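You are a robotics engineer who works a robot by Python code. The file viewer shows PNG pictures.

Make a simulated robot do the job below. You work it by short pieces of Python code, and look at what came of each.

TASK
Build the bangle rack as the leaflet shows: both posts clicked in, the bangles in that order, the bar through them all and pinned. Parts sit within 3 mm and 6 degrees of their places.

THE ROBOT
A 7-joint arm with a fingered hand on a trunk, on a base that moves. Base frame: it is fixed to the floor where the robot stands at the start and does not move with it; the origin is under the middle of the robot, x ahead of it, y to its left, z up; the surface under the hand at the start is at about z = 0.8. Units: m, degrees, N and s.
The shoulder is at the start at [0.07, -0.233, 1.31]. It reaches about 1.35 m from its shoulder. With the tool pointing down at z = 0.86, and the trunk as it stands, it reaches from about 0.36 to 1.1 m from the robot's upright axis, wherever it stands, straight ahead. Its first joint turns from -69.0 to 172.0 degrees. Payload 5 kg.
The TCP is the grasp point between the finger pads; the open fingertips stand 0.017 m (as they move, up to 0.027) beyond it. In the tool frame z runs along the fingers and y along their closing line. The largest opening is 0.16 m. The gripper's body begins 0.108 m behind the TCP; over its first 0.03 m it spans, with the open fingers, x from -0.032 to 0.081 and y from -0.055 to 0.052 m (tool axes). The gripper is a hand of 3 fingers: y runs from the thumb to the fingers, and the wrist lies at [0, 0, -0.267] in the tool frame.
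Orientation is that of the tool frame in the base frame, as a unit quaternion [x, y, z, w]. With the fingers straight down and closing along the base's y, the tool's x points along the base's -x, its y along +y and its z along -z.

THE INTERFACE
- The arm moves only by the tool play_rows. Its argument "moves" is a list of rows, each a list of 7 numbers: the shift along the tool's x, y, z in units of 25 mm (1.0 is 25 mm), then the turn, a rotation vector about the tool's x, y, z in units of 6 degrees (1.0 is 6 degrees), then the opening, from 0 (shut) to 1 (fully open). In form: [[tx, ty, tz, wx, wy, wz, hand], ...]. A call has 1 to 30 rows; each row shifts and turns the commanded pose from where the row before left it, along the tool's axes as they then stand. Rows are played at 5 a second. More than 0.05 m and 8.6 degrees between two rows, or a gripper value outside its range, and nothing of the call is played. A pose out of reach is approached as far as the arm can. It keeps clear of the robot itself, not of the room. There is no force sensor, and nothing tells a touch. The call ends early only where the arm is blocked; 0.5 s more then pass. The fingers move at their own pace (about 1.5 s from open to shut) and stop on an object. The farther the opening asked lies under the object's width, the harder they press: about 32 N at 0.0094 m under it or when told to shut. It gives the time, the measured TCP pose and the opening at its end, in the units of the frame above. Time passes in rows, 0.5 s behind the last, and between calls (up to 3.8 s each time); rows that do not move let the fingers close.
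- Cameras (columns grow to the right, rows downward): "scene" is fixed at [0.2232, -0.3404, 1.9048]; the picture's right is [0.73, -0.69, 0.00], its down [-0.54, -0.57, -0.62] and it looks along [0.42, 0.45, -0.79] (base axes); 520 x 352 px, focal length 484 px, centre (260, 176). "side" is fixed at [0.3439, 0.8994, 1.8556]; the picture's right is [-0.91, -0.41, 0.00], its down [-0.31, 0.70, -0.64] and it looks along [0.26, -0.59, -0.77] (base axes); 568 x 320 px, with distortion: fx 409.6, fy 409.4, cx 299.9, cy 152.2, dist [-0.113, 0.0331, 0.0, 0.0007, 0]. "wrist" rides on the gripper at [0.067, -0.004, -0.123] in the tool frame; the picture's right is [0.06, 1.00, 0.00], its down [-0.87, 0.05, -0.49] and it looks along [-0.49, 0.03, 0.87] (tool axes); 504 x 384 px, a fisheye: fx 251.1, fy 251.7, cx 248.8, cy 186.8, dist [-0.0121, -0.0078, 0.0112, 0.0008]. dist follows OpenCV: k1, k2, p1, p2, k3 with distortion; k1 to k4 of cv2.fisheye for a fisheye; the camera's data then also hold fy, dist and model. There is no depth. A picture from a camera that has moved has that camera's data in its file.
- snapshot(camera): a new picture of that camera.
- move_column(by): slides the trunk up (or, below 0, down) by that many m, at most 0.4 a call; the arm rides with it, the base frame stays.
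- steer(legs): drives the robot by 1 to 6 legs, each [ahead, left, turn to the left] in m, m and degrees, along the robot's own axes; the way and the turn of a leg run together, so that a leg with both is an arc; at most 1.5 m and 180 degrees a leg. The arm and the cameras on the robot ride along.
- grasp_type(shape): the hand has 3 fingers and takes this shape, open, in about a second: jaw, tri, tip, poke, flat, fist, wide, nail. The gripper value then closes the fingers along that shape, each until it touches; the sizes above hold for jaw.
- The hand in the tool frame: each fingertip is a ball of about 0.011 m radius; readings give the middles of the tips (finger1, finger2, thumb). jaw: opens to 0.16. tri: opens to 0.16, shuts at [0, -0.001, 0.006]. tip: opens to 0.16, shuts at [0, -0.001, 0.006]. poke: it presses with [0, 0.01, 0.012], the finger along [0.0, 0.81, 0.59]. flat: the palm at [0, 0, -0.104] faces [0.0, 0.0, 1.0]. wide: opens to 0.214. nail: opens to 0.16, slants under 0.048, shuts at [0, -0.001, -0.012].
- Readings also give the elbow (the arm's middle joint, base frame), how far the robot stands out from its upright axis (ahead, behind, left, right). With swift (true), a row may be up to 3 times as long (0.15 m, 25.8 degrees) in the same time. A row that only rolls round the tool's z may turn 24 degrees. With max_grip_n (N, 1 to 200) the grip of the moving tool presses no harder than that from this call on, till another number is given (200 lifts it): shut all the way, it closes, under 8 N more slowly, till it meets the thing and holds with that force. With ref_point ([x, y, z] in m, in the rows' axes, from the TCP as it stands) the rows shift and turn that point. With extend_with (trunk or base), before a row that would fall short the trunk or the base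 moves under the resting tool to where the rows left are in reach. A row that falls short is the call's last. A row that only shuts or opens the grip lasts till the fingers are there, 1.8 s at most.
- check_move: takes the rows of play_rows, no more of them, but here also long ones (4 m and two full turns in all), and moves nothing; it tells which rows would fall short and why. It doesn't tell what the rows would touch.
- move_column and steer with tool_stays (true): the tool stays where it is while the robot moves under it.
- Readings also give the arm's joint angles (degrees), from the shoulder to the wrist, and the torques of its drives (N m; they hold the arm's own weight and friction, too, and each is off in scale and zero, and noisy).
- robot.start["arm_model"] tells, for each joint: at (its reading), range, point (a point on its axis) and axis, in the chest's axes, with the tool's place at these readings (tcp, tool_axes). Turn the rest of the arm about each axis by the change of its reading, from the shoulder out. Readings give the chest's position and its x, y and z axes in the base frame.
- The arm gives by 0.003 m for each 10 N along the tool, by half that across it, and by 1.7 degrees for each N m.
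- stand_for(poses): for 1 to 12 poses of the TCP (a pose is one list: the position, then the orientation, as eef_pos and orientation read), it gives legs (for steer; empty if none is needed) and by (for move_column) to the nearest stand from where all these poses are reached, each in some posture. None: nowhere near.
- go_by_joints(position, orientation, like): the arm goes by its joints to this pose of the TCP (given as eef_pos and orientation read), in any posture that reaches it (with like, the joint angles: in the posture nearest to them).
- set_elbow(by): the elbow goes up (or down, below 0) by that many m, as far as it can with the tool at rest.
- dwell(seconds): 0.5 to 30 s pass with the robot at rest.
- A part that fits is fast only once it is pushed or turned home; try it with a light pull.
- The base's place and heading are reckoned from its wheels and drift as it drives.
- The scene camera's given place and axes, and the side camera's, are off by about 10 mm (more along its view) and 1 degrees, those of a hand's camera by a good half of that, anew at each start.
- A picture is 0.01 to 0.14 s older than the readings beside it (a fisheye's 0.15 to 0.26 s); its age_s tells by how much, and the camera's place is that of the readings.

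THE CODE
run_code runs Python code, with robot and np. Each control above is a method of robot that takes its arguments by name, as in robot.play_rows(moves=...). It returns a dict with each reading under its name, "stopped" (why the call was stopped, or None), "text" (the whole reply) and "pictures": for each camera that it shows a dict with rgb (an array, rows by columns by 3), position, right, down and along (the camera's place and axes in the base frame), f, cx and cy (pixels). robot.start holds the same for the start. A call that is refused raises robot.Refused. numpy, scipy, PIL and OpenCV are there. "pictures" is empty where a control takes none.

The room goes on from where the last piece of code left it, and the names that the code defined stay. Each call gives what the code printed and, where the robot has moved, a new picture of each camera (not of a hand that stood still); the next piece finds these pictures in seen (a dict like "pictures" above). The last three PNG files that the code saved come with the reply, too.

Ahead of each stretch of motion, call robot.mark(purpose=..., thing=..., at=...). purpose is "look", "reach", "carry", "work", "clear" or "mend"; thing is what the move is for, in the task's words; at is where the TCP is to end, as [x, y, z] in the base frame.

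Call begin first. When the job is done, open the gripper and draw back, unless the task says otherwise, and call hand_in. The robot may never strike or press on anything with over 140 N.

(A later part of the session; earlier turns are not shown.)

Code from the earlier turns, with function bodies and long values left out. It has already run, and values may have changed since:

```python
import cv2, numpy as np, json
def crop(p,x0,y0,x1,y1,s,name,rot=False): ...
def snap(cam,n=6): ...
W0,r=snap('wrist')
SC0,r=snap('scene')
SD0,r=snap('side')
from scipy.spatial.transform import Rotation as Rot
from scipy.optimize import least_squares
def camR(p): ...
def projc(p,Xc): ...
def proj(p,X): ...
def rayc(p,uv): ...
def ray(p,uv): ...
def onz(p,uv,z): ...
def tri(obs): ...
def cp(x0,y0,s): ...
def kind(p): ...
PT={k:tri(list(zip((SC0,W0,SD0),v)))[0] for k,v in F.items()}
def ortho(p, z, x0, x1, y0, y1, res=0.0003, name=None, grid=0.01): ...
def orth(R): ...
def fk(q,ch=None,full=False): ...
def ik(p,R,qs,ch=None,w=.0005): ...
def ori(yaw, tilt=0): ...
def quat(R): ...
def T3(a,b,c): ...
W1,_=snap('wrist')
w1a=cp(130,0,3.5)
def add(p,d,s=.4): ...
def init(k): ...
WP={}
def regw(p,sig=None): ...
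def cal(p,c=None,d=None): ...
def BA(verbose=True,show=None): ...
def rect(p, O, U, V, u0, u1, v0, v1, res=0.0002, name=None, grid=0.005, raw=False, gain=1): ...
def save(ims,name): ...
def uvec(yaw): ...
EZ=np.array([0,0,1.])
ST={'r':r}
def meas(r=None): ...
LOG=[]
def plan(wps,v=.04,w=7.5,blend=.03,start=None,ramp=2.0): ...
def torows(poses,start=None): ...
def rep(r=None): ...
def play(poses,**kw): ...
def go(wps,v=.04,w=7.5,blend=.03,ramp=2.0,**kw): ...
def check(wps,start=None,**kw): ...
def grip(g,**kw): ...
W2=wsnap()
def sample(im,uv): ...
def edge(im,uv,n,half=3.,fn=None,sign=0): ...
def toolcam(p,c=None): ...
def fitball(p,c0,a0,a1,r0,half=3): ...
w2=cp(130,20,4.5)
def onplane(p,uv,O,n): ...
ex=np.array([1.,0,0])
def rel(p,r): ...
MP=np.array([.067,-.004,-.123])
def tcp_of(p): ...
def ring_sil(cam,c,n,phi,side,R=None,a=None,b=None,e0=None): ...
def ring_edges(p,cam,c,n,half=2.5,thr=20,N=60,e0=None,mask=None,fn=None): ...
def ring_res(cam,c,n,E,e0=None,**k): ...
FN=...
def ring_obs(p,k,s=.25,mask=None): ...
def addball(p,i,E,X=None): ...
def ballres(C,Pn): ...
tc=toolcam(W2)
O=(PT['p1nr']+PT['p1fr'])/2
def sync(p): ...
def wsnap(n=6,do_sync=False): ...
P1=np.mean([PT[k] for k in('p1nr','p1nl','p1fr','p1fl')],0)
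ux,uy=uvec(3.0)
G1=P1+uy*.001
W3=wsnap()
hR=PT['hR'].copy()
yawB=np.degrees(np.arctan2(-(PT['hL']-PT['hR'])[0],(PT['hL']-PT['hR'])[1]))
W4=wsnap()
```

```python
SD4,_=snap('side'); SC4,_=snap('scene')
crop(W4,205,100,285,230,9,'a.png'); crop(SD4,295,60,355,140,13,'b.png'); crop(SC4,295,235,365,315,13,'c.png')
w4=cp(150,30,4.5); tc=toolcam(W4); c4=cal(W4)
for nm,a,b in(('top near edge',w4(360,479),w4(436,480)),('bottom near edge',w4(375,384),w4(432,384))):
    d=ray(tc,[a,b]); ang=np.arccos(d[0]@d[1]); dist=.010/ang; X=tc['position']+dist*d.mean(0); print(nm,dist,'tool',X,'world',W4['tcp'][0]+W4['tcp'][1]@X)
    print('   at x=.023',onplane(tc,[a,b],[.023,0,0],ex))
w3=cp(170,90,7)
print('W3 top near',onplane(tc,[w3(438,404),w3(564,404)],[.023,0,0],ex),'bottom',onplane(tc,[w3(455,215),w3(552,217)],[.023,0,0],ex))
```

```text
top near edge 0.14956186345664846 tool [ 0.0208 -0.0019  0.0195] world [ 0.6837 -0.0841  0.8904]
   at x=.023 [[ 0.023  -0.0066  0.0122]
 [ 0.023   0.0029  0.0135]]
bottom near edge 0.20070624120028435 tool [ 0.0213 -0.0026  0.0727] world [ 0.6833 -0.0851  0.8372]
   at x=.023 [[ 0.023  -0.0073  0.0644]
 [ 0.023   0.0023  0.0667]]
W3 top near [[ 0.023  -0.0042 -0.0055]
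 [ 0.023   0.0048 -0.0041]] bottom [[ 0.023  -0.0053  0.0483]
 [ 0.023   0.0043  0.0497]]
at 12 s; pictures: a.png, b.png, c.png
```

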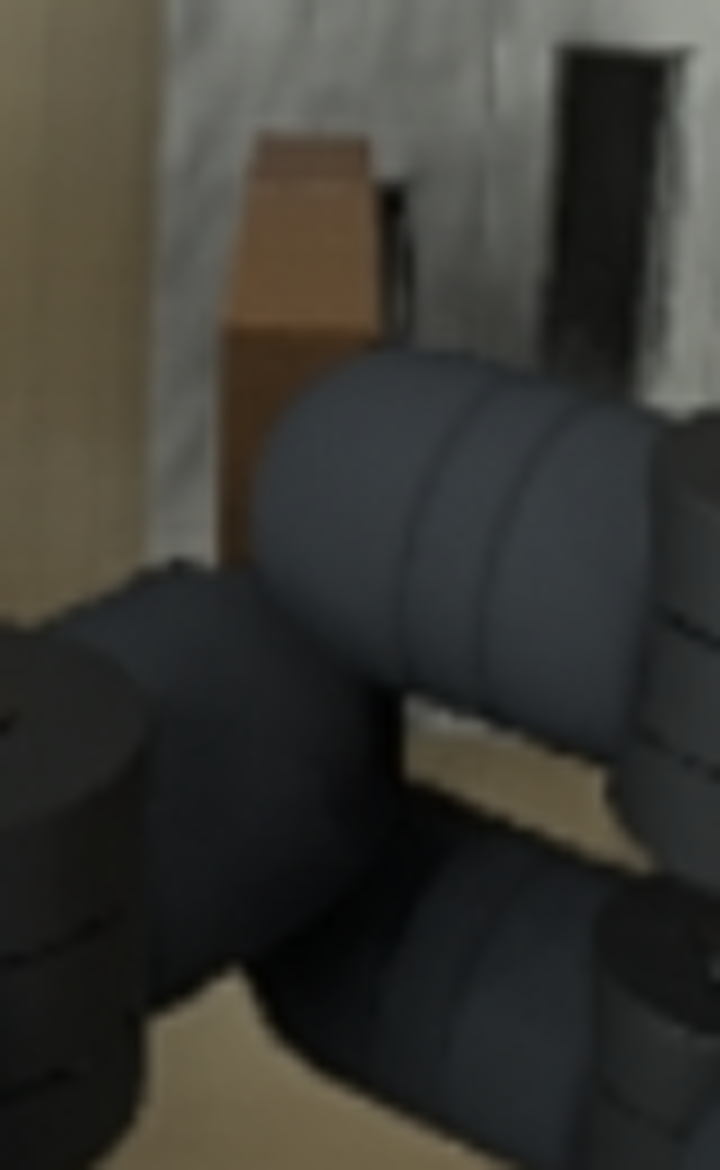

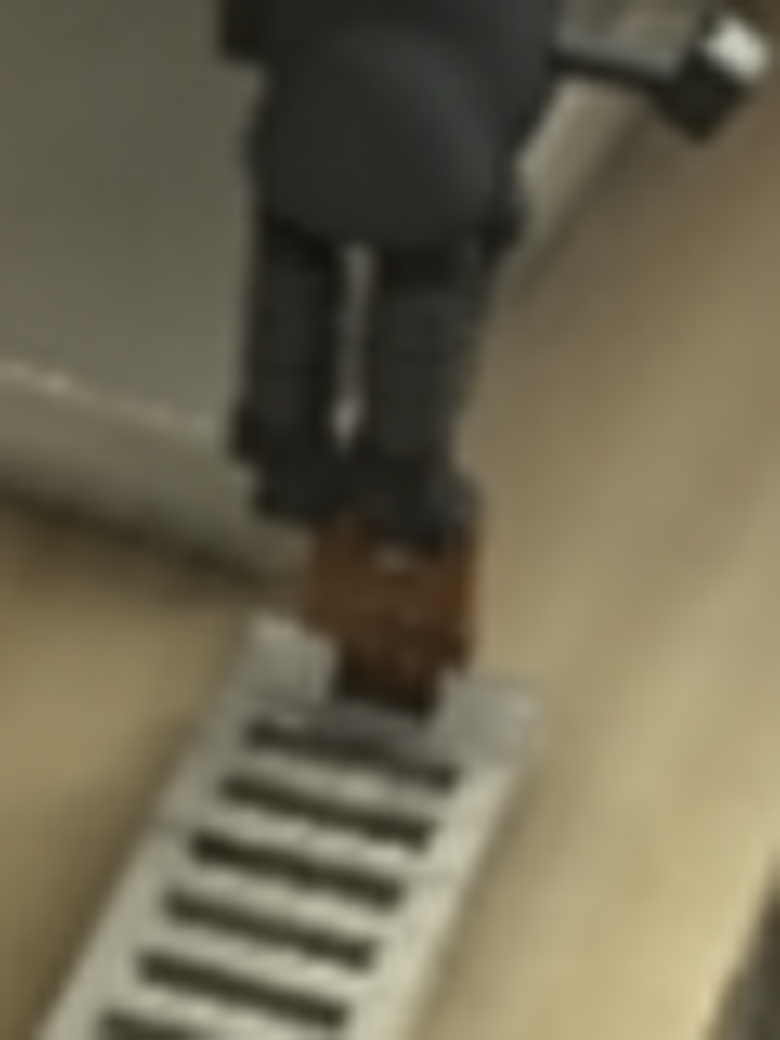

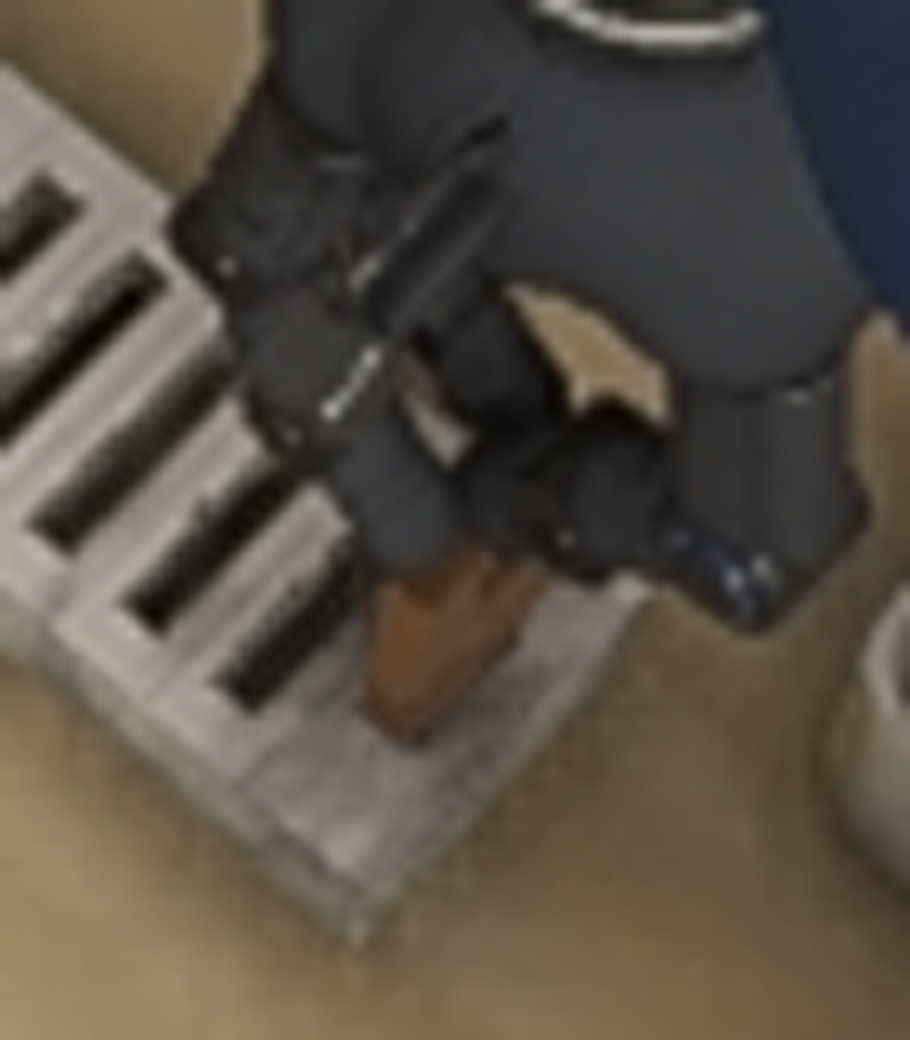

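```python
def seg_edges(p,cam,A,B,n=12,half=2.5,thr=15,fn=None,sign=0,t0=.1,t1=.9,mask=None):
    out=[]; H,Wd=p['rgb'].shape[:2]
    for t in np.linspace(t0,t1,n):
        X=A+(B-A)*t; u=proj(cam,X)[0]; d=proj(cam,X+(B-A)*1e-3)[0]-u; d/=np.linalg.norm(d); m=np.array([d[1],-d[0]])
        if not(3<u[0]<Wd-4 and 3<u[1]<H-4) or (mask is not None and mask(u)): continue
        e,g=edge(p['rgb'],u,m,half,fn=fn,sign=sign)
        if e is not None and g>thr: out.append(e)
    return np.array(out).reshape(-1,2)
def seg_res(cam,A,B,D):
    n=np.cross(A-cam['position'],B-cam['position']); n/=np.linalg.norm(n); return (D@camR(cam).T)@n*cam['f']
BASE=dict(L=.2,W=.084,pitch=.0229,sl=.059,sw=.0118,hy=.0824,hl=.032,hw=.012)
def base_segs(x,B=BASE):
    c=np.array(x[:3]); ux,uy=uvec(x[3]); out=[]
    def box(y,l,w,tag):
        C=[c+uy*y+ux*a*l/2+uy*b*w/2 for a,b in((-1,-1),(1,-1),(1,1),(-1,1))]
        for i,s in enumerate('rfln'): out.append((tag+s,C[i],C[(i+1)%4]))
    box(0,B['W'],B['L'],'B')
    for i in range(6): box((2.5-i)*B['pitch'],B['sl'],B['sw'],'s%d'%i)
    box(B['hy'],B['hl'],B['hw'],'hL'); box(-B['hy'],B['hl'],B['hw'],'hR'); return out
def draw(p,segs,cam=None,box=None,s=5,col=(0,255,0),pts=None,gain=1):
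    cam=cam or cal(p); x0,y0,x1,y1=box or (0,0,p['rgb'].shape[1],p['rgb'].shape[0])
    im=cv2.resize(np.ascontiguousarray(p['rgb'][y0:y1,x0:x1]),None,fx=s,fy=s,interpolation=cv2.INTER_CUBIC)
    if gain!=1: im=np.clip(255*(im/255.)**(1/gain),0,255).astype(np.uint8)
    for sg in segs:
        A,B=sg[-2:]; uv=(proj(cam,A+np.linspace(0,1,12)[:,None]*(B-A))-[x0,y0]+.5)*s-.5
        cv2.polylines(im,[np.round(uv*16).astype(np.int32)],False,col,1,cv2.LINE_AA,4)
    if pts is not None:
        for u in pts: cv2.circle(im,tuple(np.round(((np.array(u)-[x0,y0]+.5)*s-.5)).astype(int).tolist()),2,(255,0,255),-1)
    return im
XB=np.r_[(PT['hL']+PT['hR'])/2,yawB]
save([rect(W4,XB[:3],-uvec(yawB)[1],uvec(yawB)[0],-.11,.11,-.05,.05,.00018,grid=.01)],'a.png')
save([rect(W0,XB[:3],-uvec(yawB)[1],uvec(yawB)[0],-.11,.11,-.05,.05,.00018,grid=.01)],'b.png')
save([draw(W4,base_segs(XB),box=(210,75,435,200),s=5.5)],'c.png')
```

```text
at 12 s; pictures: a.png, b.png, c.png
```

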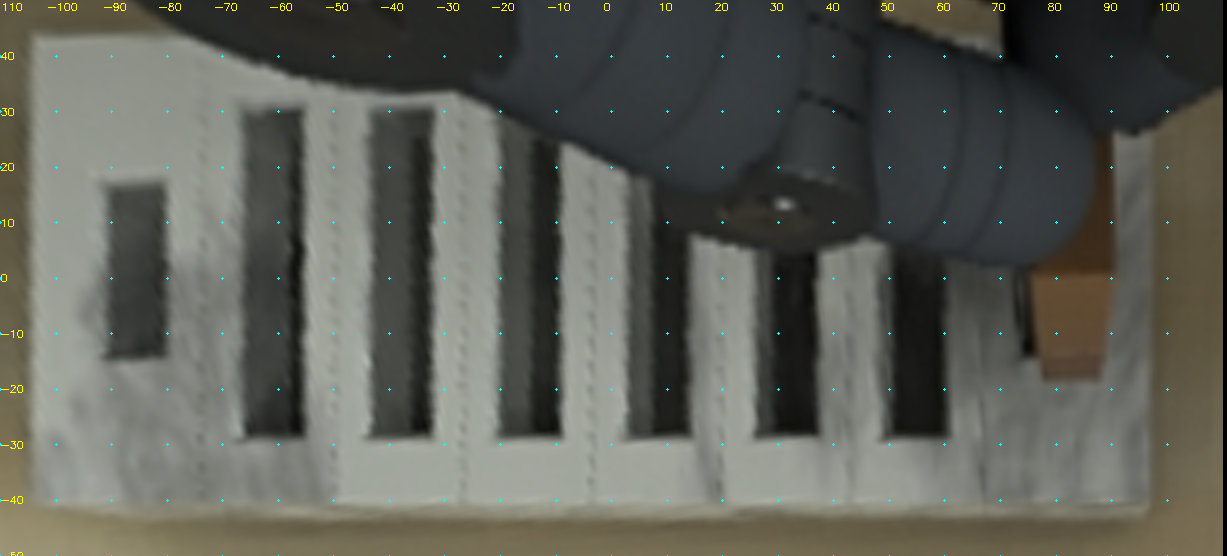

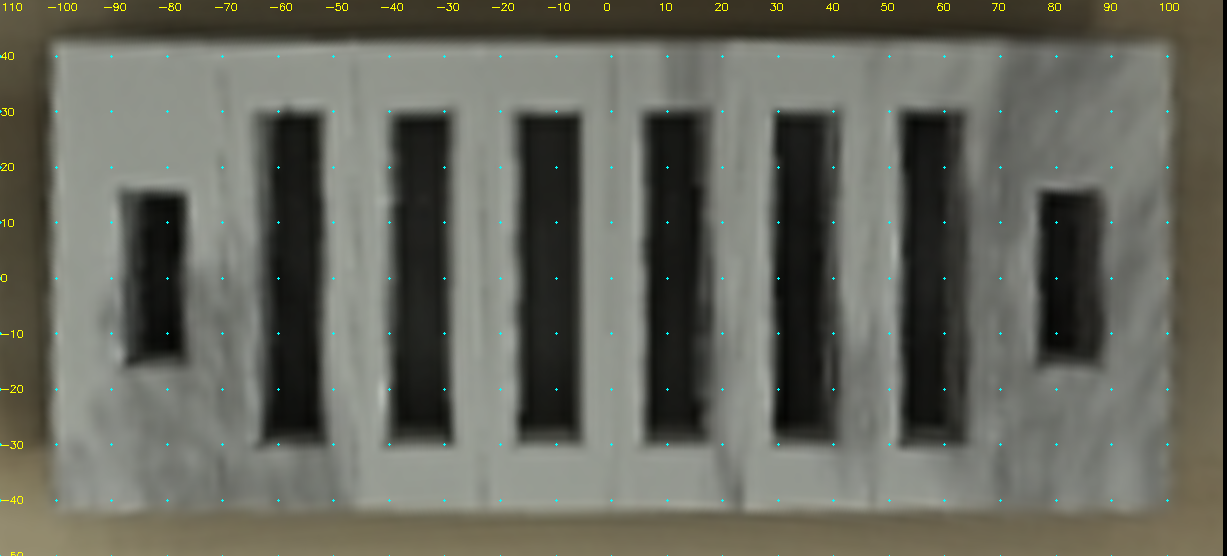

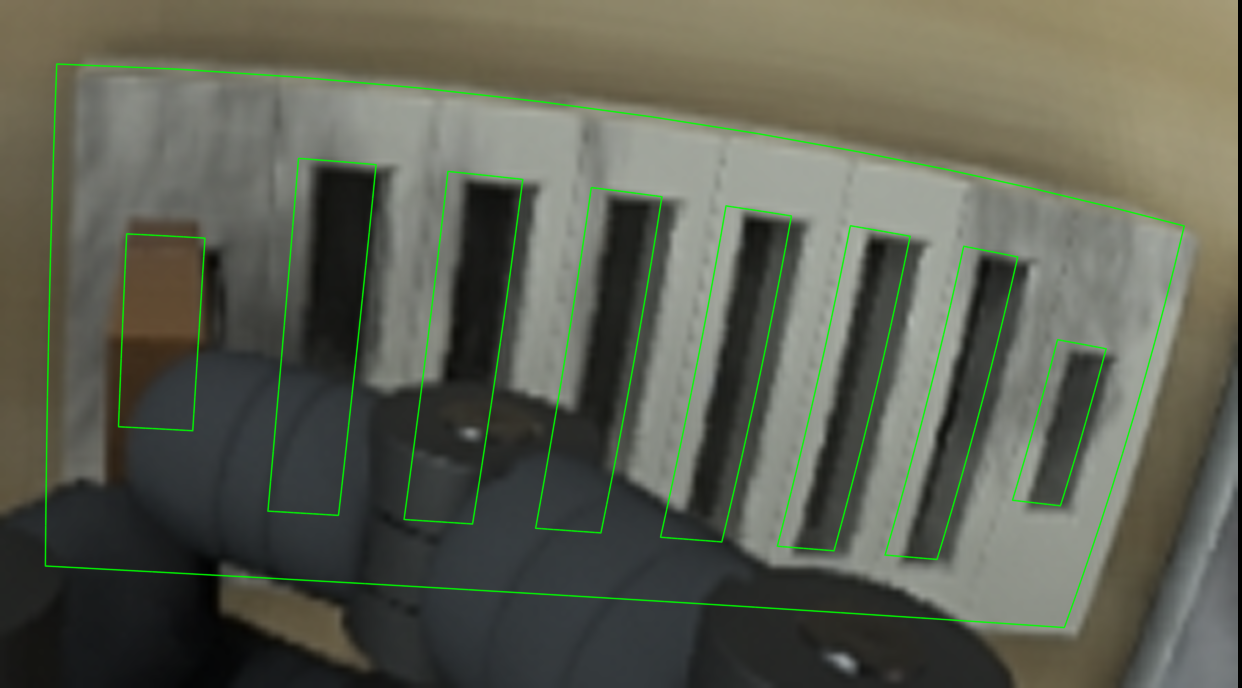

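```python
def shift(a,b,box):
    x0,y0,x1,y1=box; A=cv2.cvtColor(a['rgb'],cv2.COLOR_RGB2GRAY).astype(np.float32); B=cv2.cvtColor(b['rgb'],cv2.COLOR_RGB2GRAY).astype(np.float32)
    M=np.array([[1,0,x0],[0,1,y0]],np.float32); cc,M=cv2.findTransformECC(A[y0:y1,x0:x1].copy(),B,M,cv2.MOTION_TRANSLATION,(3,100,1e-6),None,1); return round(cc,3),M[:,2]-[x0,y0]
print('scene',shift(SC0,SC4,(260,230,305,275)),'side',shift(SD0,SD4,(293,128,332,160)),'tray',shift(SC0,SC4,(170,140,240,210)))
def fit_base(p,x0,free=(0,1,3),B=BASE,mask=None,tags=None,halves=(4,2,1.5),cam=None):
    cam=cam or cal(p); x=np.array(x0,float)
    for half in halves:
        Es=[]
        for i,(tag,A,Bp) in enumerate(base_segs(x,B)):
            if tags is not None and not tags(tag): continue
            n=max(3,int(np.linalg.norm(A-Bp)/.005)); E=seg_edges(p,cam,A,Bp,n,half,mask=mask,t0=.15,t1=.85)
            if len(E): Es.append((i,rayc(p,E),E))
        def f(z):
            y=x.copy(); y[list(free)]=z; sg=base_segs(y,B); return np.concatenate([seg_res(cam,sg[i][1],sg[i][2],D) for i,D,E in Es])
        s=least_squares(f,x[list(free)],loss='cauchy',f_scale=.4,x_scale=[.001 if i<3 else .3 for i in free]); x[list(free)]=s.x
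    return x,np.median(np.abs(s.fun)),len(s.fun)
BASE.update(pitch=.0232,L=.2015,W=.0848,sl=.0595,sw=.012,hy=.0825,hl=.0315,hw=.0118)
dark=lambda p:(lambda u:False)
def fingermask(p,thr=None):
    return lambda u:False
print('W0',fit_base(W0,XB,(0,1,2,3)),'\nW1',fit_base(W1,XB,(0,1,3)))
m4=lambda u:u[1]>130+max(0,u[0]-285)*.55 or 225<u[0]<252
print('W4',fit_base(W4,XB+[.001,.003,0,0],(0,1,2,3),mask=m4),fit_base(W4,XB+[.001,.003,0,0],(0,1,3),mask=m4))
cam=cal(W4)
for k in('pink','blue'):
    x=PT[k][:2].copy()
    for it in range(4):
        E=ring_edges(W4,cam,np.r_[x,PT[k][2]],EZ,fn=FN[k],thr=12,half=3.5 if it<2 else 2)
        x=least_squares(lambda x:ring_res(cam,np.r_[x,PT[k][2]],EZ,E),x,loss='soft_l1',f_scale=.3,x_scale=.001).x
    print(k,(x-PT[k][:2])*1000)
for p in (W0,W1,W2,W3,W4): print(p['tcp'][0])
print([ (l[2]['chest position'],l[2]['chest axes'],l[2]['robot x, y, heading']) for l in LOG])
```

```text
scene (0.978, array([-0.0111,  0.025 ])) side (0.979, array([-0.0078, -0.0166])) tray (0.988, array([ 0.0054, -0.0319]))
W0 (array([ 0.6995, -0.0017,  0.8245,  3.4943]), np.float64(0.15836262706093202), 316) 
W1 (array([ 0.6994, -0.0012,  0.8251,  3.451 ]), np.float64(0.17091917469586695), 316)
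W4 (array([0.6996, 0.0021, 0.8247, 2.9274]), np.float64(0.37984003416662876), 193) (array([0.6995, 0.0019, 0.8251, 2.928 ]), np.float64(0.39502580983481395), 194)
pink [1.1833 3.9125]
blue [0.8999 3.1553]
[0.7928 0.0093 1.0496]
[0.7926 0.2504 1.0498]
[0.7981 0.2785 0.9047]
[0.797  0.2856 0.8719]
[ 0.7044 -0.0809  0.9099]
[([0.0063, 0.2353, 1.3112], [[1.0, 0.0012, -0.0053], [-0.0012, 1.0, 0.002], [0.0053, -0.002, 1.0]], [-0.0027, 0.2375, 0.1]), ([0.0067, 0.2354, 1.3093], [[1.0, 0.0012, -0.0054], [-0.0012, 1.0, 0.002], [0.0054, -0.002, 1.0]], [-0.0027, 0.2375, 0.1]), ([0.0068, 0.2356, 1.3092], [[1.0, 0.0013, -0.0055], [-0.0013, 1.0, 0.0019], [0.0055, -0.0019, 1.0]], [-0.0027, 0.2375, 0.1]), ([0.0043, 0.2324, 1.3095], [[1.0, 0.0012, -0.0044], [-0.0012, 1.0, 0.0045], [0.0044, -0.0045, 1.0]], [-0.0027, 0.2375, 0.1])]
at 12 s; pictures: none, as the robot has not moved
```

```python
POST=dict(w=.046,t=.010,h=.053,tw=.029,th=.0135,hz=.0165,hs=.014)
def post_segs(c,R,D=POST):
    # c = middle of the top face; R columns: width, thickness, up
    out=[]; P=lambda a,b,z:c+R@np.array([a,b,z]); w,t,h=D['w']/2,D['t']/2,D['h']
    for b,s in((-t,'r'),(t,'l')):
        out+=[('top'+s,P(-w,b,0),P(w,b,0)),('n'+s,P(-w,b,0),P(-w,b,-h)),('f'+s,P(w,b,0),P(w,b,-h)),
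              ('shn'+s,P(-w,b,-h),P(-D['tw']/2,b,-h)),('shf'+s,P(w,b,-h),P(D['tw']/2,b,-h)),
              ('tn'+s,P(-D['tw']/2,b,-h),P(-D['tw']/2,b,-h-D['th'])),('tf'+s,P(D['tw']/2,b,-h),P(D['tw']/2,b,-h-D['th'])),('tb'+s,P(-D['tw']/2,b,-h-D['th']),P(D['tw']/2,b,-h-D['th']))]
    out+=[('topn',P(-w,-t,0),P(-w,t,0)),('topf',P(w,-t,0),P(w,t,0)),('botn',P(-w,-t,-h),P(-w,t,-h))]
    return out
def Rz(a): return Rot.from_euler('z',a,degrees=True).as_matrix()
FLIP=np.diag([-1.,1,-1])
def post_pts(c,R,D=POST):
    w,t,h=D['w']/2,D['t']/2,D['h']; P=lambda a,b,z:c+R@np.array([a,b,z])
    return {'nr':P(-w,-t,0),'nl':P(-w,t,0),'fr':P(w,-t,0),'fl':P(w,t,0),'br':P(-w,-t,-h),'bl':P(-w,t,-h)}
def fit_post_pts(cam,ob,c0,R0,sig=3):
    def f(x):
        P=post_pts(x[:3],Rot.from_rotvec(x[3:]).as_matrix()@R0); return np.r_[np.concatenate([(proj(cam,P[k])[0]-uv)/.25 for k,uv in ob.items()]),x[3:]/np.radians(sig)]
    s=least_squares(f,np.r_[c0,0,0,0],x_scale=.001); return s.x[:3],Rot.from_rotvec(s.x[3:]).as_matrix()@R0,np.degrees(s.x[3:]),np.sqrt(np.diag(np.linalg.inv(s.jac.T@s.jac)))[:3],np.std(s.fun)
tc=toolcam(W3)
o3={'nr':w3(437,404),'nl':w3(565,405),'fr':w3(415,908),'fl':w3(531,910),'br':w3(454,215),'bl':w3(553,218)}
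a=fit_post_pts(tc,o3,[0,0,0],FLIP); print('W3',a[0],a[2:])
w4b=cp(205,100,9)
o4={'nr':w4b(222,327),'nl':w4b(379,329),'br':w4b(256,133),'bl':w4b(369,136)}
for sig in(.3,2): b=fit_post_pts(tc,o4,[0,0,.015],FLIP,sig); print('W4',b[0],b[2:])
# true pose of W4 from the base
WP[id(W4)][2]=np.array([.002]*3+[np.radians(.2)]*3)
add(W4,{'bFL':w4(1150,722),'bNL':w4(1249,400),'bNR':w4(334,263),'hL':w4(1147,555)},.5)
for k in('pink','blue'): ring_obs(W4,k,.4)
for p in(W1,W2,W3): WP[id(p)][2]=np.array([.0007]*3+[np.radians(.12)]*3)
BA(show=['hL','hR','red','p2nr','p2fl'])
def true_tcp(p):
    d=WP[id(p)][1]; R=Rot.from_rotvec(d[3:]).as_matrix()@p['tcp'][1]; return p['position']+d[:3]-R@MP,R
t4,R4=true_tcp(W4); print(t4)
b=fit_post_pts(toolcam(W4),o4,[0,0,.015],FLIP,.5); c=t4+R4@b[0]; Rp=R4@b[1]; print('post top',c)
sg=post_segs(c,Rp)
save([draw(SD4,sg,box=(310,85,345,125),s=14,gain=1.5),draw(SC4,sg,box=(310,265,345,305),s=14,gain=1.5)],'a.png')
```

```text
W3 [-0.0012  0.0002 -0.0016] (array([ 0.8317,  0.5711, -0.0183]), array([0.0002, 0.0001, 0.0004]), np.float64(1.152175077576383))
W4 [-0.0005 -0.0019  0.0148] (array([ 0.5018,  0.2747, -0.1727]), array([0.0006, 0.0002, 0.0021]), np.float64(0.9499807697629378))
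W4 [-0.001  -0.0013  0.0166] (array([ 0.6604,  0.5535, -1.5937]), array([0.0008, 0.0004, 0.0026]), np.float64(0.4517942423953707))
rms 0.48022772813010456
scene [ 4.3488 -7.1731 -2.2505] [-0.0018  0.0127 -0.6977]
side [ 1.0562  0.281  -4.4685] [-0.0533 -0.5906  0.2934]
wrist [ 4.061  -0.2014  0.3656] [-0.0013  0.5623 -0.029 ]
wrist sd [0.5599 0.5087 0.5791] [0.1913 0.1384 0.1409]
  d [ 0.2  1.  -0.2] [0.03 0.04 0.08]
  d [0.1 0.6 0.1] [-0.01 -0.03 -0.  ]
  d [ 0.1 -0.2  0.5] [ 0.04 -0.03 -0.01]
  d [-0.2 -0.3 -0.2] [-0.03  0.02 -0.05]
  d [-0.4 -1.2  0.4] [-0.04 -0.04  0.04]
hL [0.6947 0.0819 0.8266]
hR [ 0.7045 -0.0823  0.8265]
red [0.704  0.374  0.8102]
p2nr [0.7724 0.3306 0.8724]
p2fl [0.8165 0.3431 0.8723]
[ 0.704  -0.0822  0.9103]
post top [ 0.7049 -0.084   0.8946]
at 12 s; pictures: a.png
```

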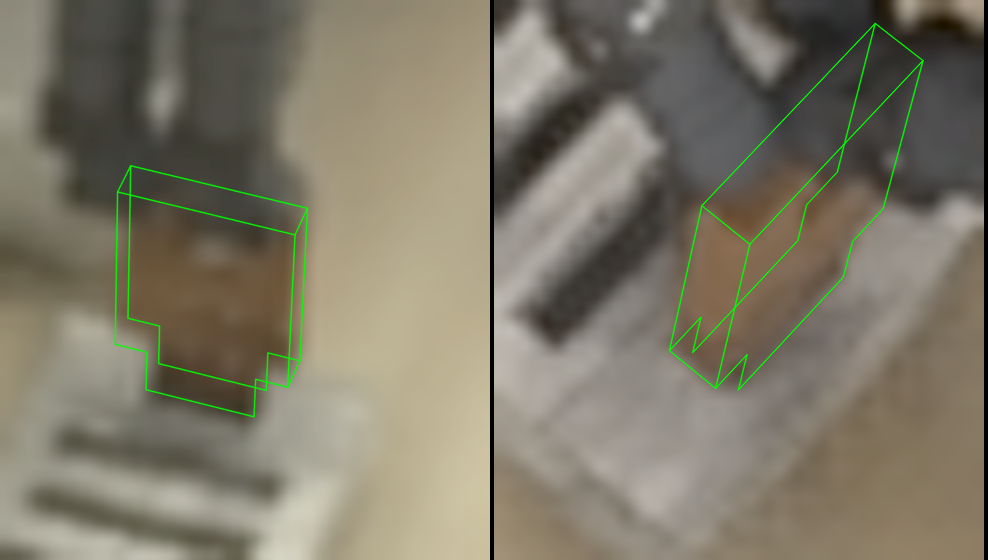

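```python
ux,uy=uvec(3.4)
tgt=ST['p']+uy*.0037
robot.mark(purpose='mend',thing='first post',at=tgt.tolist())
go([(tgt,None,None)],v=.002)
W5=wsnap(); save([draw(W4,[],box=(205,100,285,200),s=8),draw(W5,[],box=(205,100,285,200),s=8)],'a.png')
```

```text
t 13.1 tcp [ 0.704  -0.0789  0.9116] err mm [0.  1.2 3.6] deg [-0.34 -0.01 -0.28] w 0.0042 stop None
   q [112.5, 46.5, -127.0, 112.1, -66.1, 6.3, 59.0] tq [47.16, -8.67, 10.26, 2.73, -0.28, -0.59, 0.01] tips [[0.0147, 0.0069, 0.0029], [-0.0146, 0.0064, 0.0038], [-0.0003, -0.0051, 0.001]] chest z 1.3095
  cam-tcp [ 0.7041 -0.0791  0.9113] err [0.1 1.1 3.3] [-0.35 -0.01 -0.06]
at 13 s; pictures: scene, wrist, side, a.png
```

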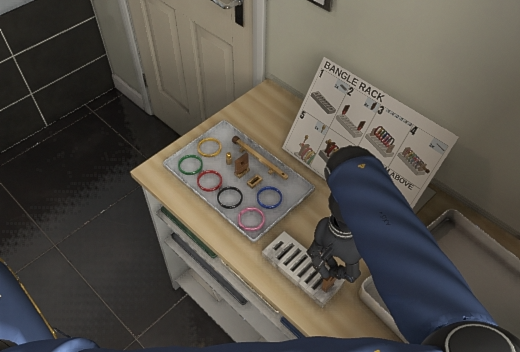

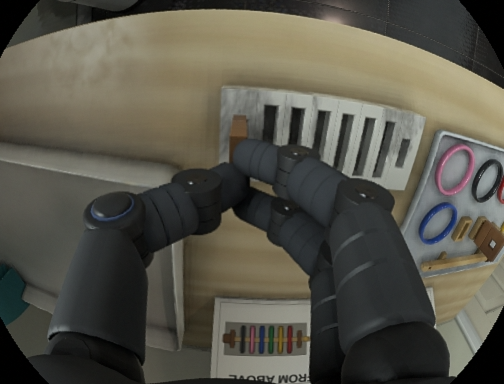

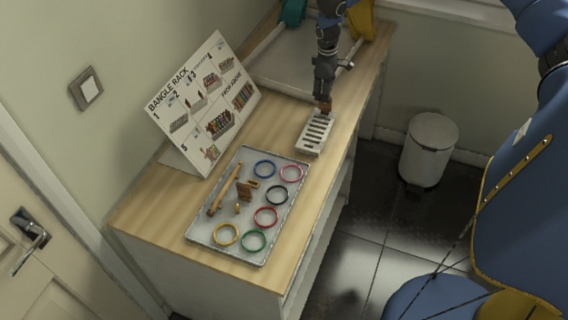

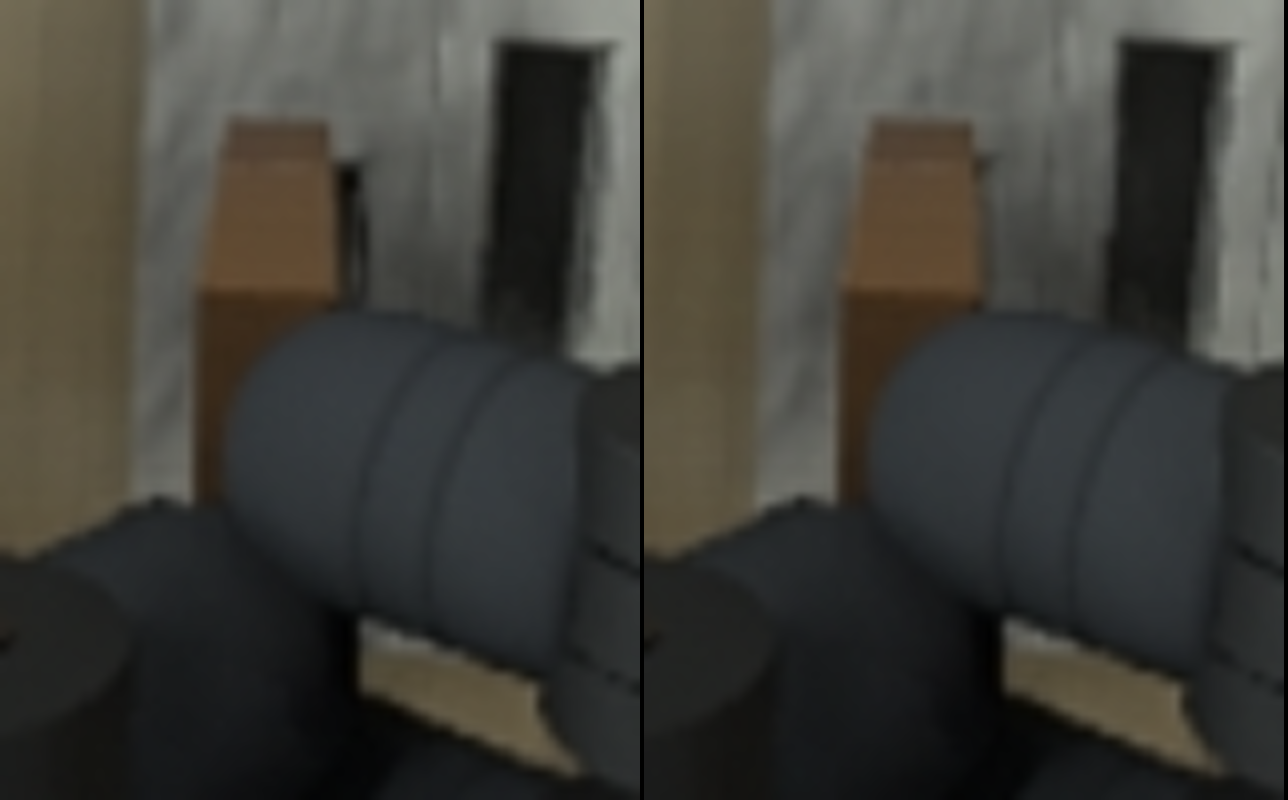

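```python
lum=lambda v:v.mean(-1)
def base_edges(p,cam,x,half,B,mask,tags):
    sg=base_segs(x,B); Es=[]; H,Wd=p['rgb'].shape[:2]
    for i,(tag,A,Bp) in enumerate(sg):
        if tags is not None and not tags(tag): continue
        j=i//4*4; cen=np.mean([s[1] for s in sg[j:j+4]],0); out=(A+Bp)/2-cen; out/=np.linalg.norm(out); E=[]
        if tag[0]=='B' and out@(cam['position']-A)>0: continue
        for t in np.linspace(.2,.8,max(3,int(np.linalg.norm(A-Bp)/.005))):
            X=A+(Bp-A)*t; u=proj(cam,X)[0]; d=proj(cam,X+(Bp-A)*1e-3)[0]-u; d/=np.linalg.norm(d); m=np.array([d[1],-d[0]]); m*=np.sign(m@(proj(cam,X+out*1e-4)[0]-u))
            if not(4<u[0]<Wd-5 and 4<u[1]<H-5) or (mask is not None and mask(u)): continue
            if tag[0]=='B': e,g=edge(p['rgb'],u,m,half,fn=lambda v:v[...,2],sign=-1); top=sample(p['rgb'],(u-m*(half+1.5))[None])[0]
            else: e,g=edge(p['rgb'],u,m,half,fn=lum,sign=1); top=sample(p['rgb'],(u+m*(half+1.5))[None])[0]
            if e is not None and g>12 and top.mean()>85 and np.ptp(top)<.16*top.mean(): E.append(e)
        if E: Es.append((i,rayc(p,E),np.array(E)))
    return Es
def fit_base(p,x0,free=(0,1,2,3),B=BASE,mask=None,tags=None,halves=(4,2.5,1.5),cam=None):
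    cam=cam or cal(p); x=np.array(x0,float)
    for half in halves:
        Es=base_edges(p,cam,x,half,B,mask,tags)
        def f(z):
            y=x.copy(); y[list(free)]=z; sg=base_segs(y,B); return np.concatenate([seg_res(cam,sg[i][1],sg[i][2],D) for i,D,E in Es])
        s=least_squares(f,x[list(free)],loss='soft_l1',f_scale=.3,x_scale=[.001 if i<3 else .3 for i in free]); x[list(free)]=s.x
    fit_base.E=Es
    return x,round(float(np.median(np.abs(s.fun))),2),len(s.fun)
XB=np.r_[(PT['hL']+PT['hR'])/2,3.4]
m4=lambda u:226<u[0]<250 and u[1]>112
data=[]
for p,m in((W0,None),(W1,None),(W4,m4),(W5,m4)):
    x=fit_base(p,XB,mask=m); print(x); data.append((p,x[0],fit_base.E))
keys=list(BASE)
def f(z):
    B=dict(zip(keys,z[:8])); r=[]
    for j,(p,x,Es) in enumerate(data):
        sg=base_segs(z[8+4*j:12+4*j],B); cam=cal(p); r+=[seg_res(cam,sg[i][1],sg[i][2],D) for i,D,E in Es]+[[(z[10+4*j]-XB[2])/.0003]]
    return np.concatenate(r)
s=least_squares(f,np.r_[[BASE[k] for k in keys],np.concatenate([d[1] for d in data])],loss='soft_l1',f_scale=.3,x_scale='jac')
print(dict(zip(keys,np.round(s.x[:8]*1000,2))),s.x[8:].reshape(-1,4),np.median(np.abs(s.fun)))
BASE.update(zip(keys,s.x[:8])); xb5=s.x[-4:]
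save([draw(W5,base_segs(xb5),box=(210,75,435,200),s=5.5,pts=np.vstack([e[2] for e in data[-1][2]]))],'a.png')
t5,R5=true_tcp(W5); b=fit_post_pts(toolcam(W5),o4,[0,0,.015],FLIP,.5); c=t5+R5@b[0]; Rp=R5@b[1]; ten=c-Rp[:,2]*.0665
ux,uy=uvec(xb5[3]); hole=xb5[:3]-uy*BASE['hy']; print('tenon - hole',(ten-hole)@np.c_[ux,uy,EZ]*1000,'top',(c-hole)@np.c_[ux,uy,EZ]*1000,np.degrees(Rot.from_matrix(Rp).as_rotvec()))
```

```text
(array([ 0.6998, -0.0005,  0.8244,  3.4731]), 0.15, 316)
(array([ 0.6996, -0.0019,  0.8237,  3.4343]), 0.15, 300)
(array([0.6999, 0.0008, 0.8248, 3.3238]), 0.33, 171)
(array([0.7002, 0.0018, 0.8252, 3.3028]), 0.31, 174)
{'L': np.float64(200.46), 'W': np.float64(83.98), 'pitch': np.float64(22.97), 'sl': np.float64(59.55), 'sw': np.float64(11.37), 'hy': np.float64(81.93), 'hl': np.float64(31.35), 'hw': np.float64(11.17)} [[ 0.7    -0.0004  0.8266  3.4497]
 [ 0.6998  0.0002  0.8265  3.4301]
 [ 0.6997  0.0001  0.8264  3.4415]
 [ 0.7     0.0012  0.8265  3.4203]] 0.18110497295725622
tenon - hole [-0.37   -1.4803  2.5259] top [ 0.0837 -0.3585 69.0149] [-0.977   0.3646  3.7273]
at 13 s; pictures: a.png
```

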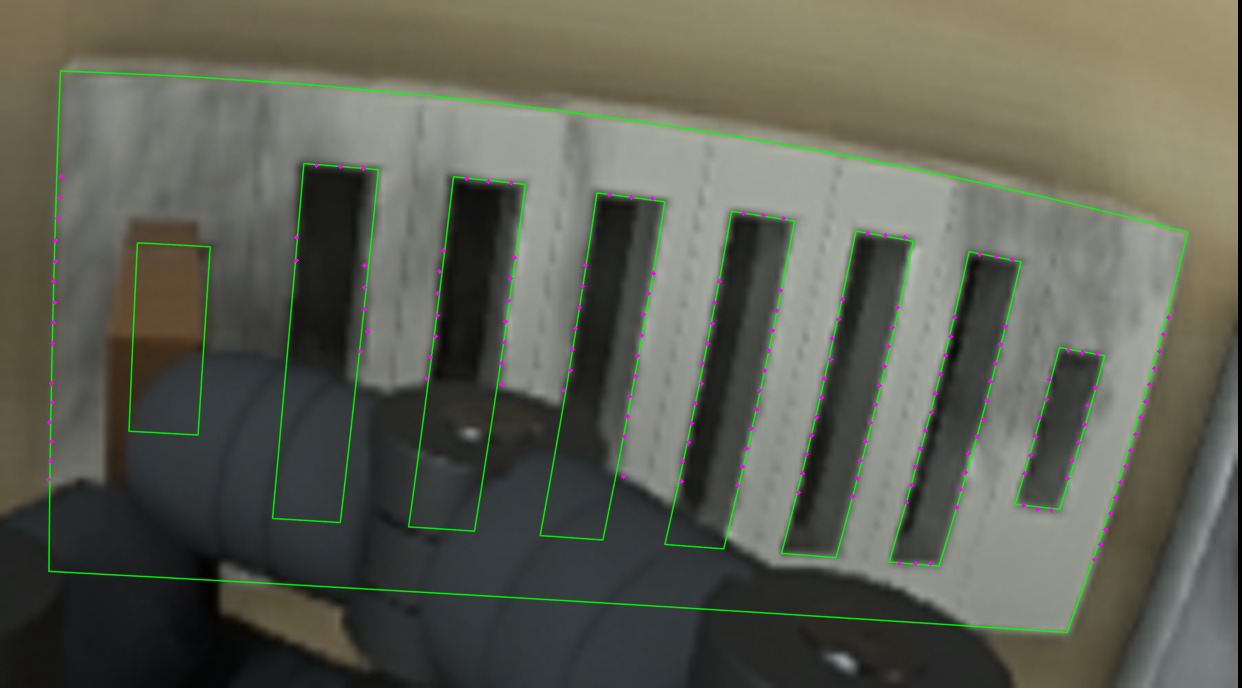

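```python
def post_rel(p,cR,mask=None,which='R'):
    xb=fit_base(p,XB,mask=mask)[0]; t,R=true_tcp(p); c=t+R@cR[0]; Rp=R@cR[1]; ten=c-Rp[:,2]*.0665
    ux,uy=uvec(xb[3]); hole=xb[:3]+uy*BASE['hy']*(1 if which=='L' else -1); M=np.c_[ux,uy,EZ]
    print('base',xb,'tenon-hole',np.round((ten-hole)@M*1000,2),'top',np.round((c-hole)@M*1000,2),'rot',np.round(np.degrees(Rot.from_matrix(M.T@Rp).as_rotvec()),2)); return xb,(ten-hole)@M,(c-hole)@M
XB=np.array([.6998,.0002,.8265,3.44])
def rotw(v): return Rot.from_rotvec(np.radians(v)).as_matrix()
robot.mark(purpose='carry',thing='first post',at=[.7045,-.081,.909])
go([(ST['p']+uy*.0003+ux*.0001-EZ*.0015,rotw([.9,-.3,-.2])@ST['R'],None)],v=.001,w=.5)
W6=wsnap(); post_rel(W6,b,m4)
save([draw(W5,[],box=(205,100,285,200),s=8),draw(W6,[],box=(205,100,285,200),s=8)],'a.png')
```

```text
t 14.0 tcp [ 0.702  -0.0795  0.9098] err mm [-2.   0.3  3.3] deg [-0.31 -0.25 -0.09] w 0.0042 stop None
   q [112.3, 47.2, -126.9, 112.5, -65.3, 5.8, 58.7] tq [46.48, -7.77, 10.53, 2.43, -0.02, -0.61, -0.07] tips [[0.0147, 0.0069, 0.0029], [-0.0146, 0.0064, 0.0038], [-0.0003, -0.0051, 0.001]] chest z 1.3095
  cam-tcp [ 0.7026 -0.0783  0.9096] err [-1.4  1.5  3.1] [-0.37 -0.28  0.1 ]
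base [0.7003 0.0014 0.8264 3.3947] tenon-hole [-1.15  0.34  0.93] top [-1.42  0.49 67.43] rot [-0.13 -0.24  0.29]
at 14 s; pictures: scene, wrist, side, a.png
```

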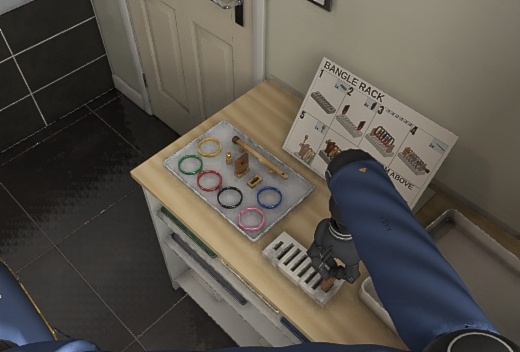

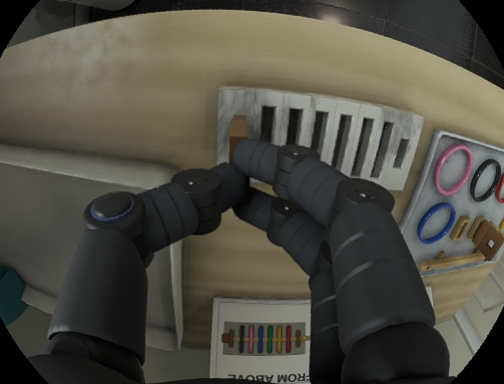

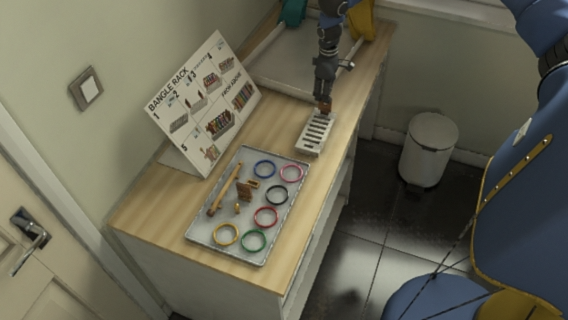

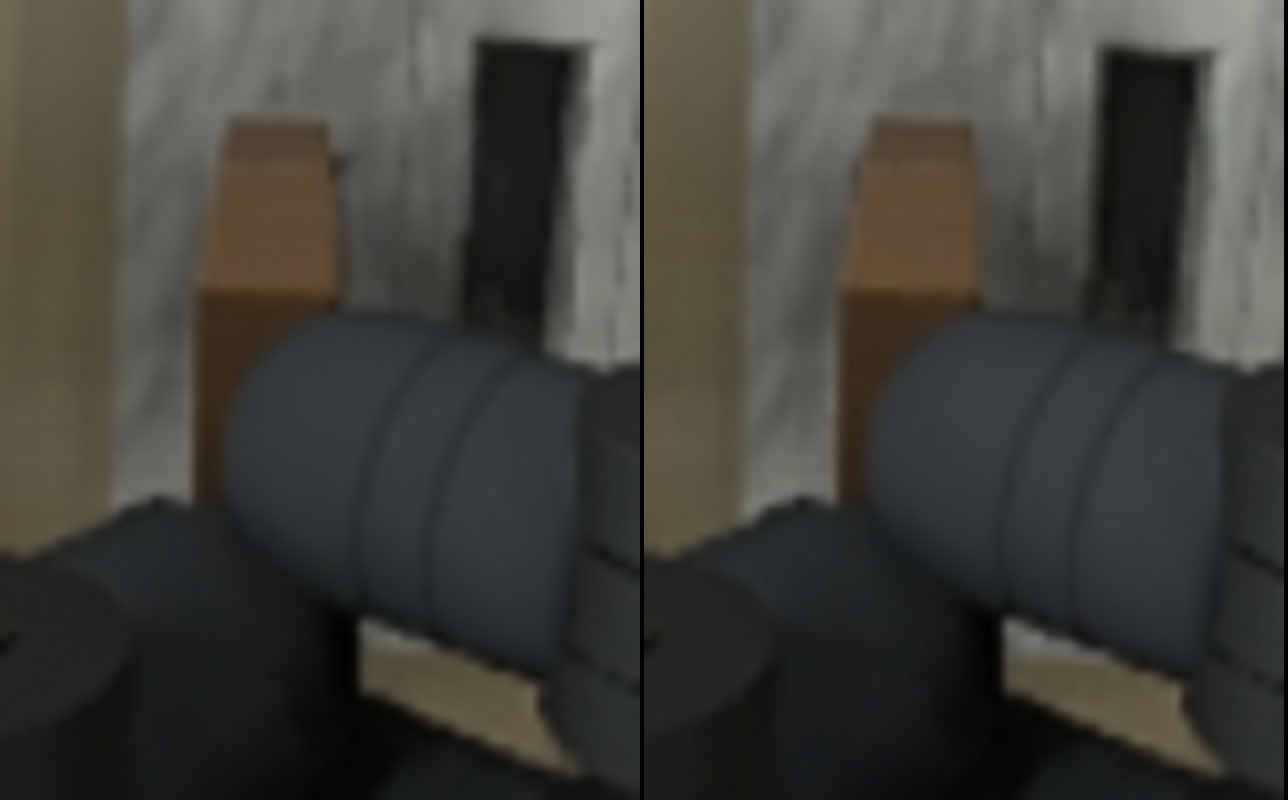

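```python
robot.mark(purpose='carry',thing='first post',at=[.7045,-.081,.904])
go([(ST['p']+ux*.0011-uy*.0002,None,None,.001),(ST['p']+ux*.0011-uy*.0002-EZ*.005,None,None,.002)],blend=.0005)
W7=wsnap(); post_rel(W7,b,m4)
save([draw(W6,[],box=(205,100,285,200),s=8),draw(W7,[],box=(205,100,285,200),s=8)],'a.png')
```

```text
t 15.5 tcp [ 0.7025 -0.0768  0.9054] err mm [-2.7  3.2  3.9] deg [-0.31 -0.25 -0.09] w 0.0042 stop None
   q [111.9, 47.1, -126.8, 112.2, -65.1, 5.6, 58.7] tq [45.55, -8.62, 9.47, 2.39, -0.02, -0.35, -0.03] tips [[0.0147, 0.0069, 0.0029], [-0.0146, 0.0064, 0.0038], [-0.0003, -0.0051, 0.001]] chest z 1.3096
  cam-tcp [ 0.7045 -0.0786  0.9051] err [-0.6  1.3  3.6] [-0.44 -0.29  0.06]
base [ 0.7004 -0.0003  0.8263  3.3308] tenon-hole [ 0.78  1.55 -3.44] top [ 0.49  1.78 63.06] rot [-0.2  -0.24  0.32]
at 15 s; pictures: scene, wrist, side, a.png
```

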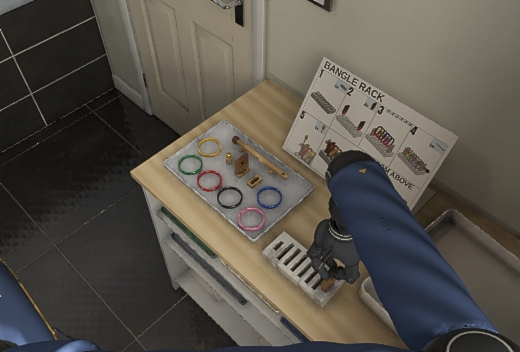

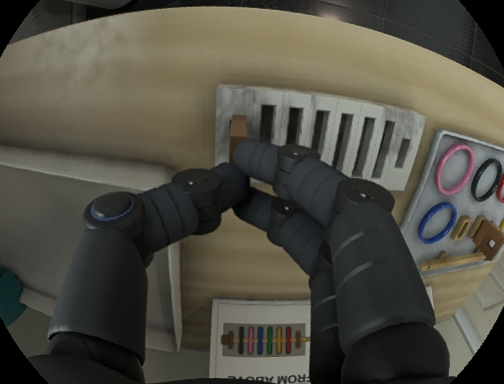

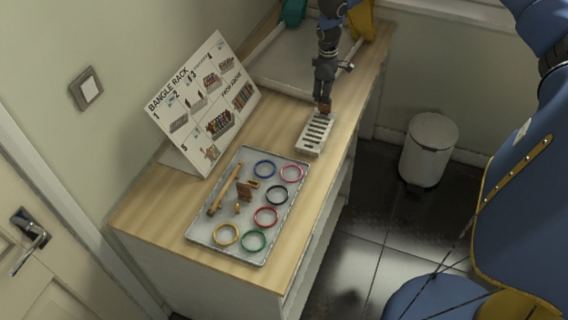

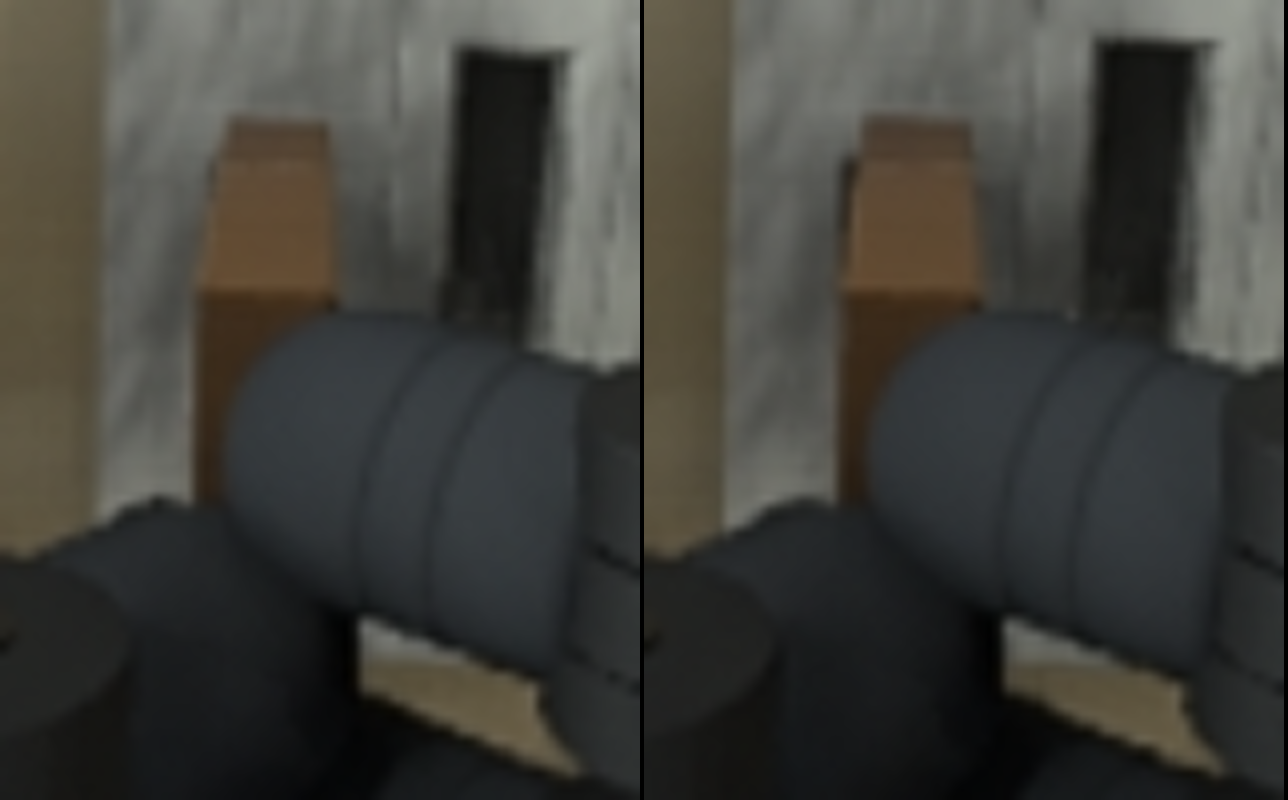

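```python
robot.mark(purpose='work',thing='first post',at=[.7042,-.082,.895])
go([(ST['p']-ux*.0003-uy*.0014-EZ*.002,None,None,.0015),(ST['p']-ux*.0003-uy*.0014-EZ*.010,None,None,.0025)],blend=.0005)
W8=wsnap(); post_rel(W8,b,m4)
SD8,_=snap('side')
save([draw(W7,[],box=(205,100,285,200),s=8),draw(W8,[],box=(205,100,285,200),s=8)],'a.png')
save([draw(SD4,[],box=(305,85,345,130),s=14,gain=1.5),draw(SD8,[],box=(305,85,345,130),s=14,gain=1.5)],'b.png')
```

```text
t 17.7 tcp [ 0.7031 -0.0796  0.8937] err mm [-1.8  1.8  2.2] deg [-0.3  -0.48 -0.09] w 0.0036 stop None
   q [108.4, 48.4, -123.2, 111.8, -67.1, 3.6, 57.7] tq [43.72, -6.57, 8.37, 4.08, -0.64, 0.05, 0.03] tips [[0.0147, 0.0057, 0.0027], [-0.0146, 0.0064, 0.0038], [-0.0003, -0.0051, 0.001]] chest z 1.3097
  cam-tcp [ 0.703  -0.0811  0.8942] err [-2.   0.2  2.7] [-0.39 -0.44  0.06]
base [ 0.6989 -0.0008  0.826   3.4943] tenon-hole [  0.57  -0.37 -13.99] top [ 0.11 -0.19 52.51] rot [-0.15 -0.39  0.15]
at 18 s; pictures: scene, wrist, side, a.png, b.png
```

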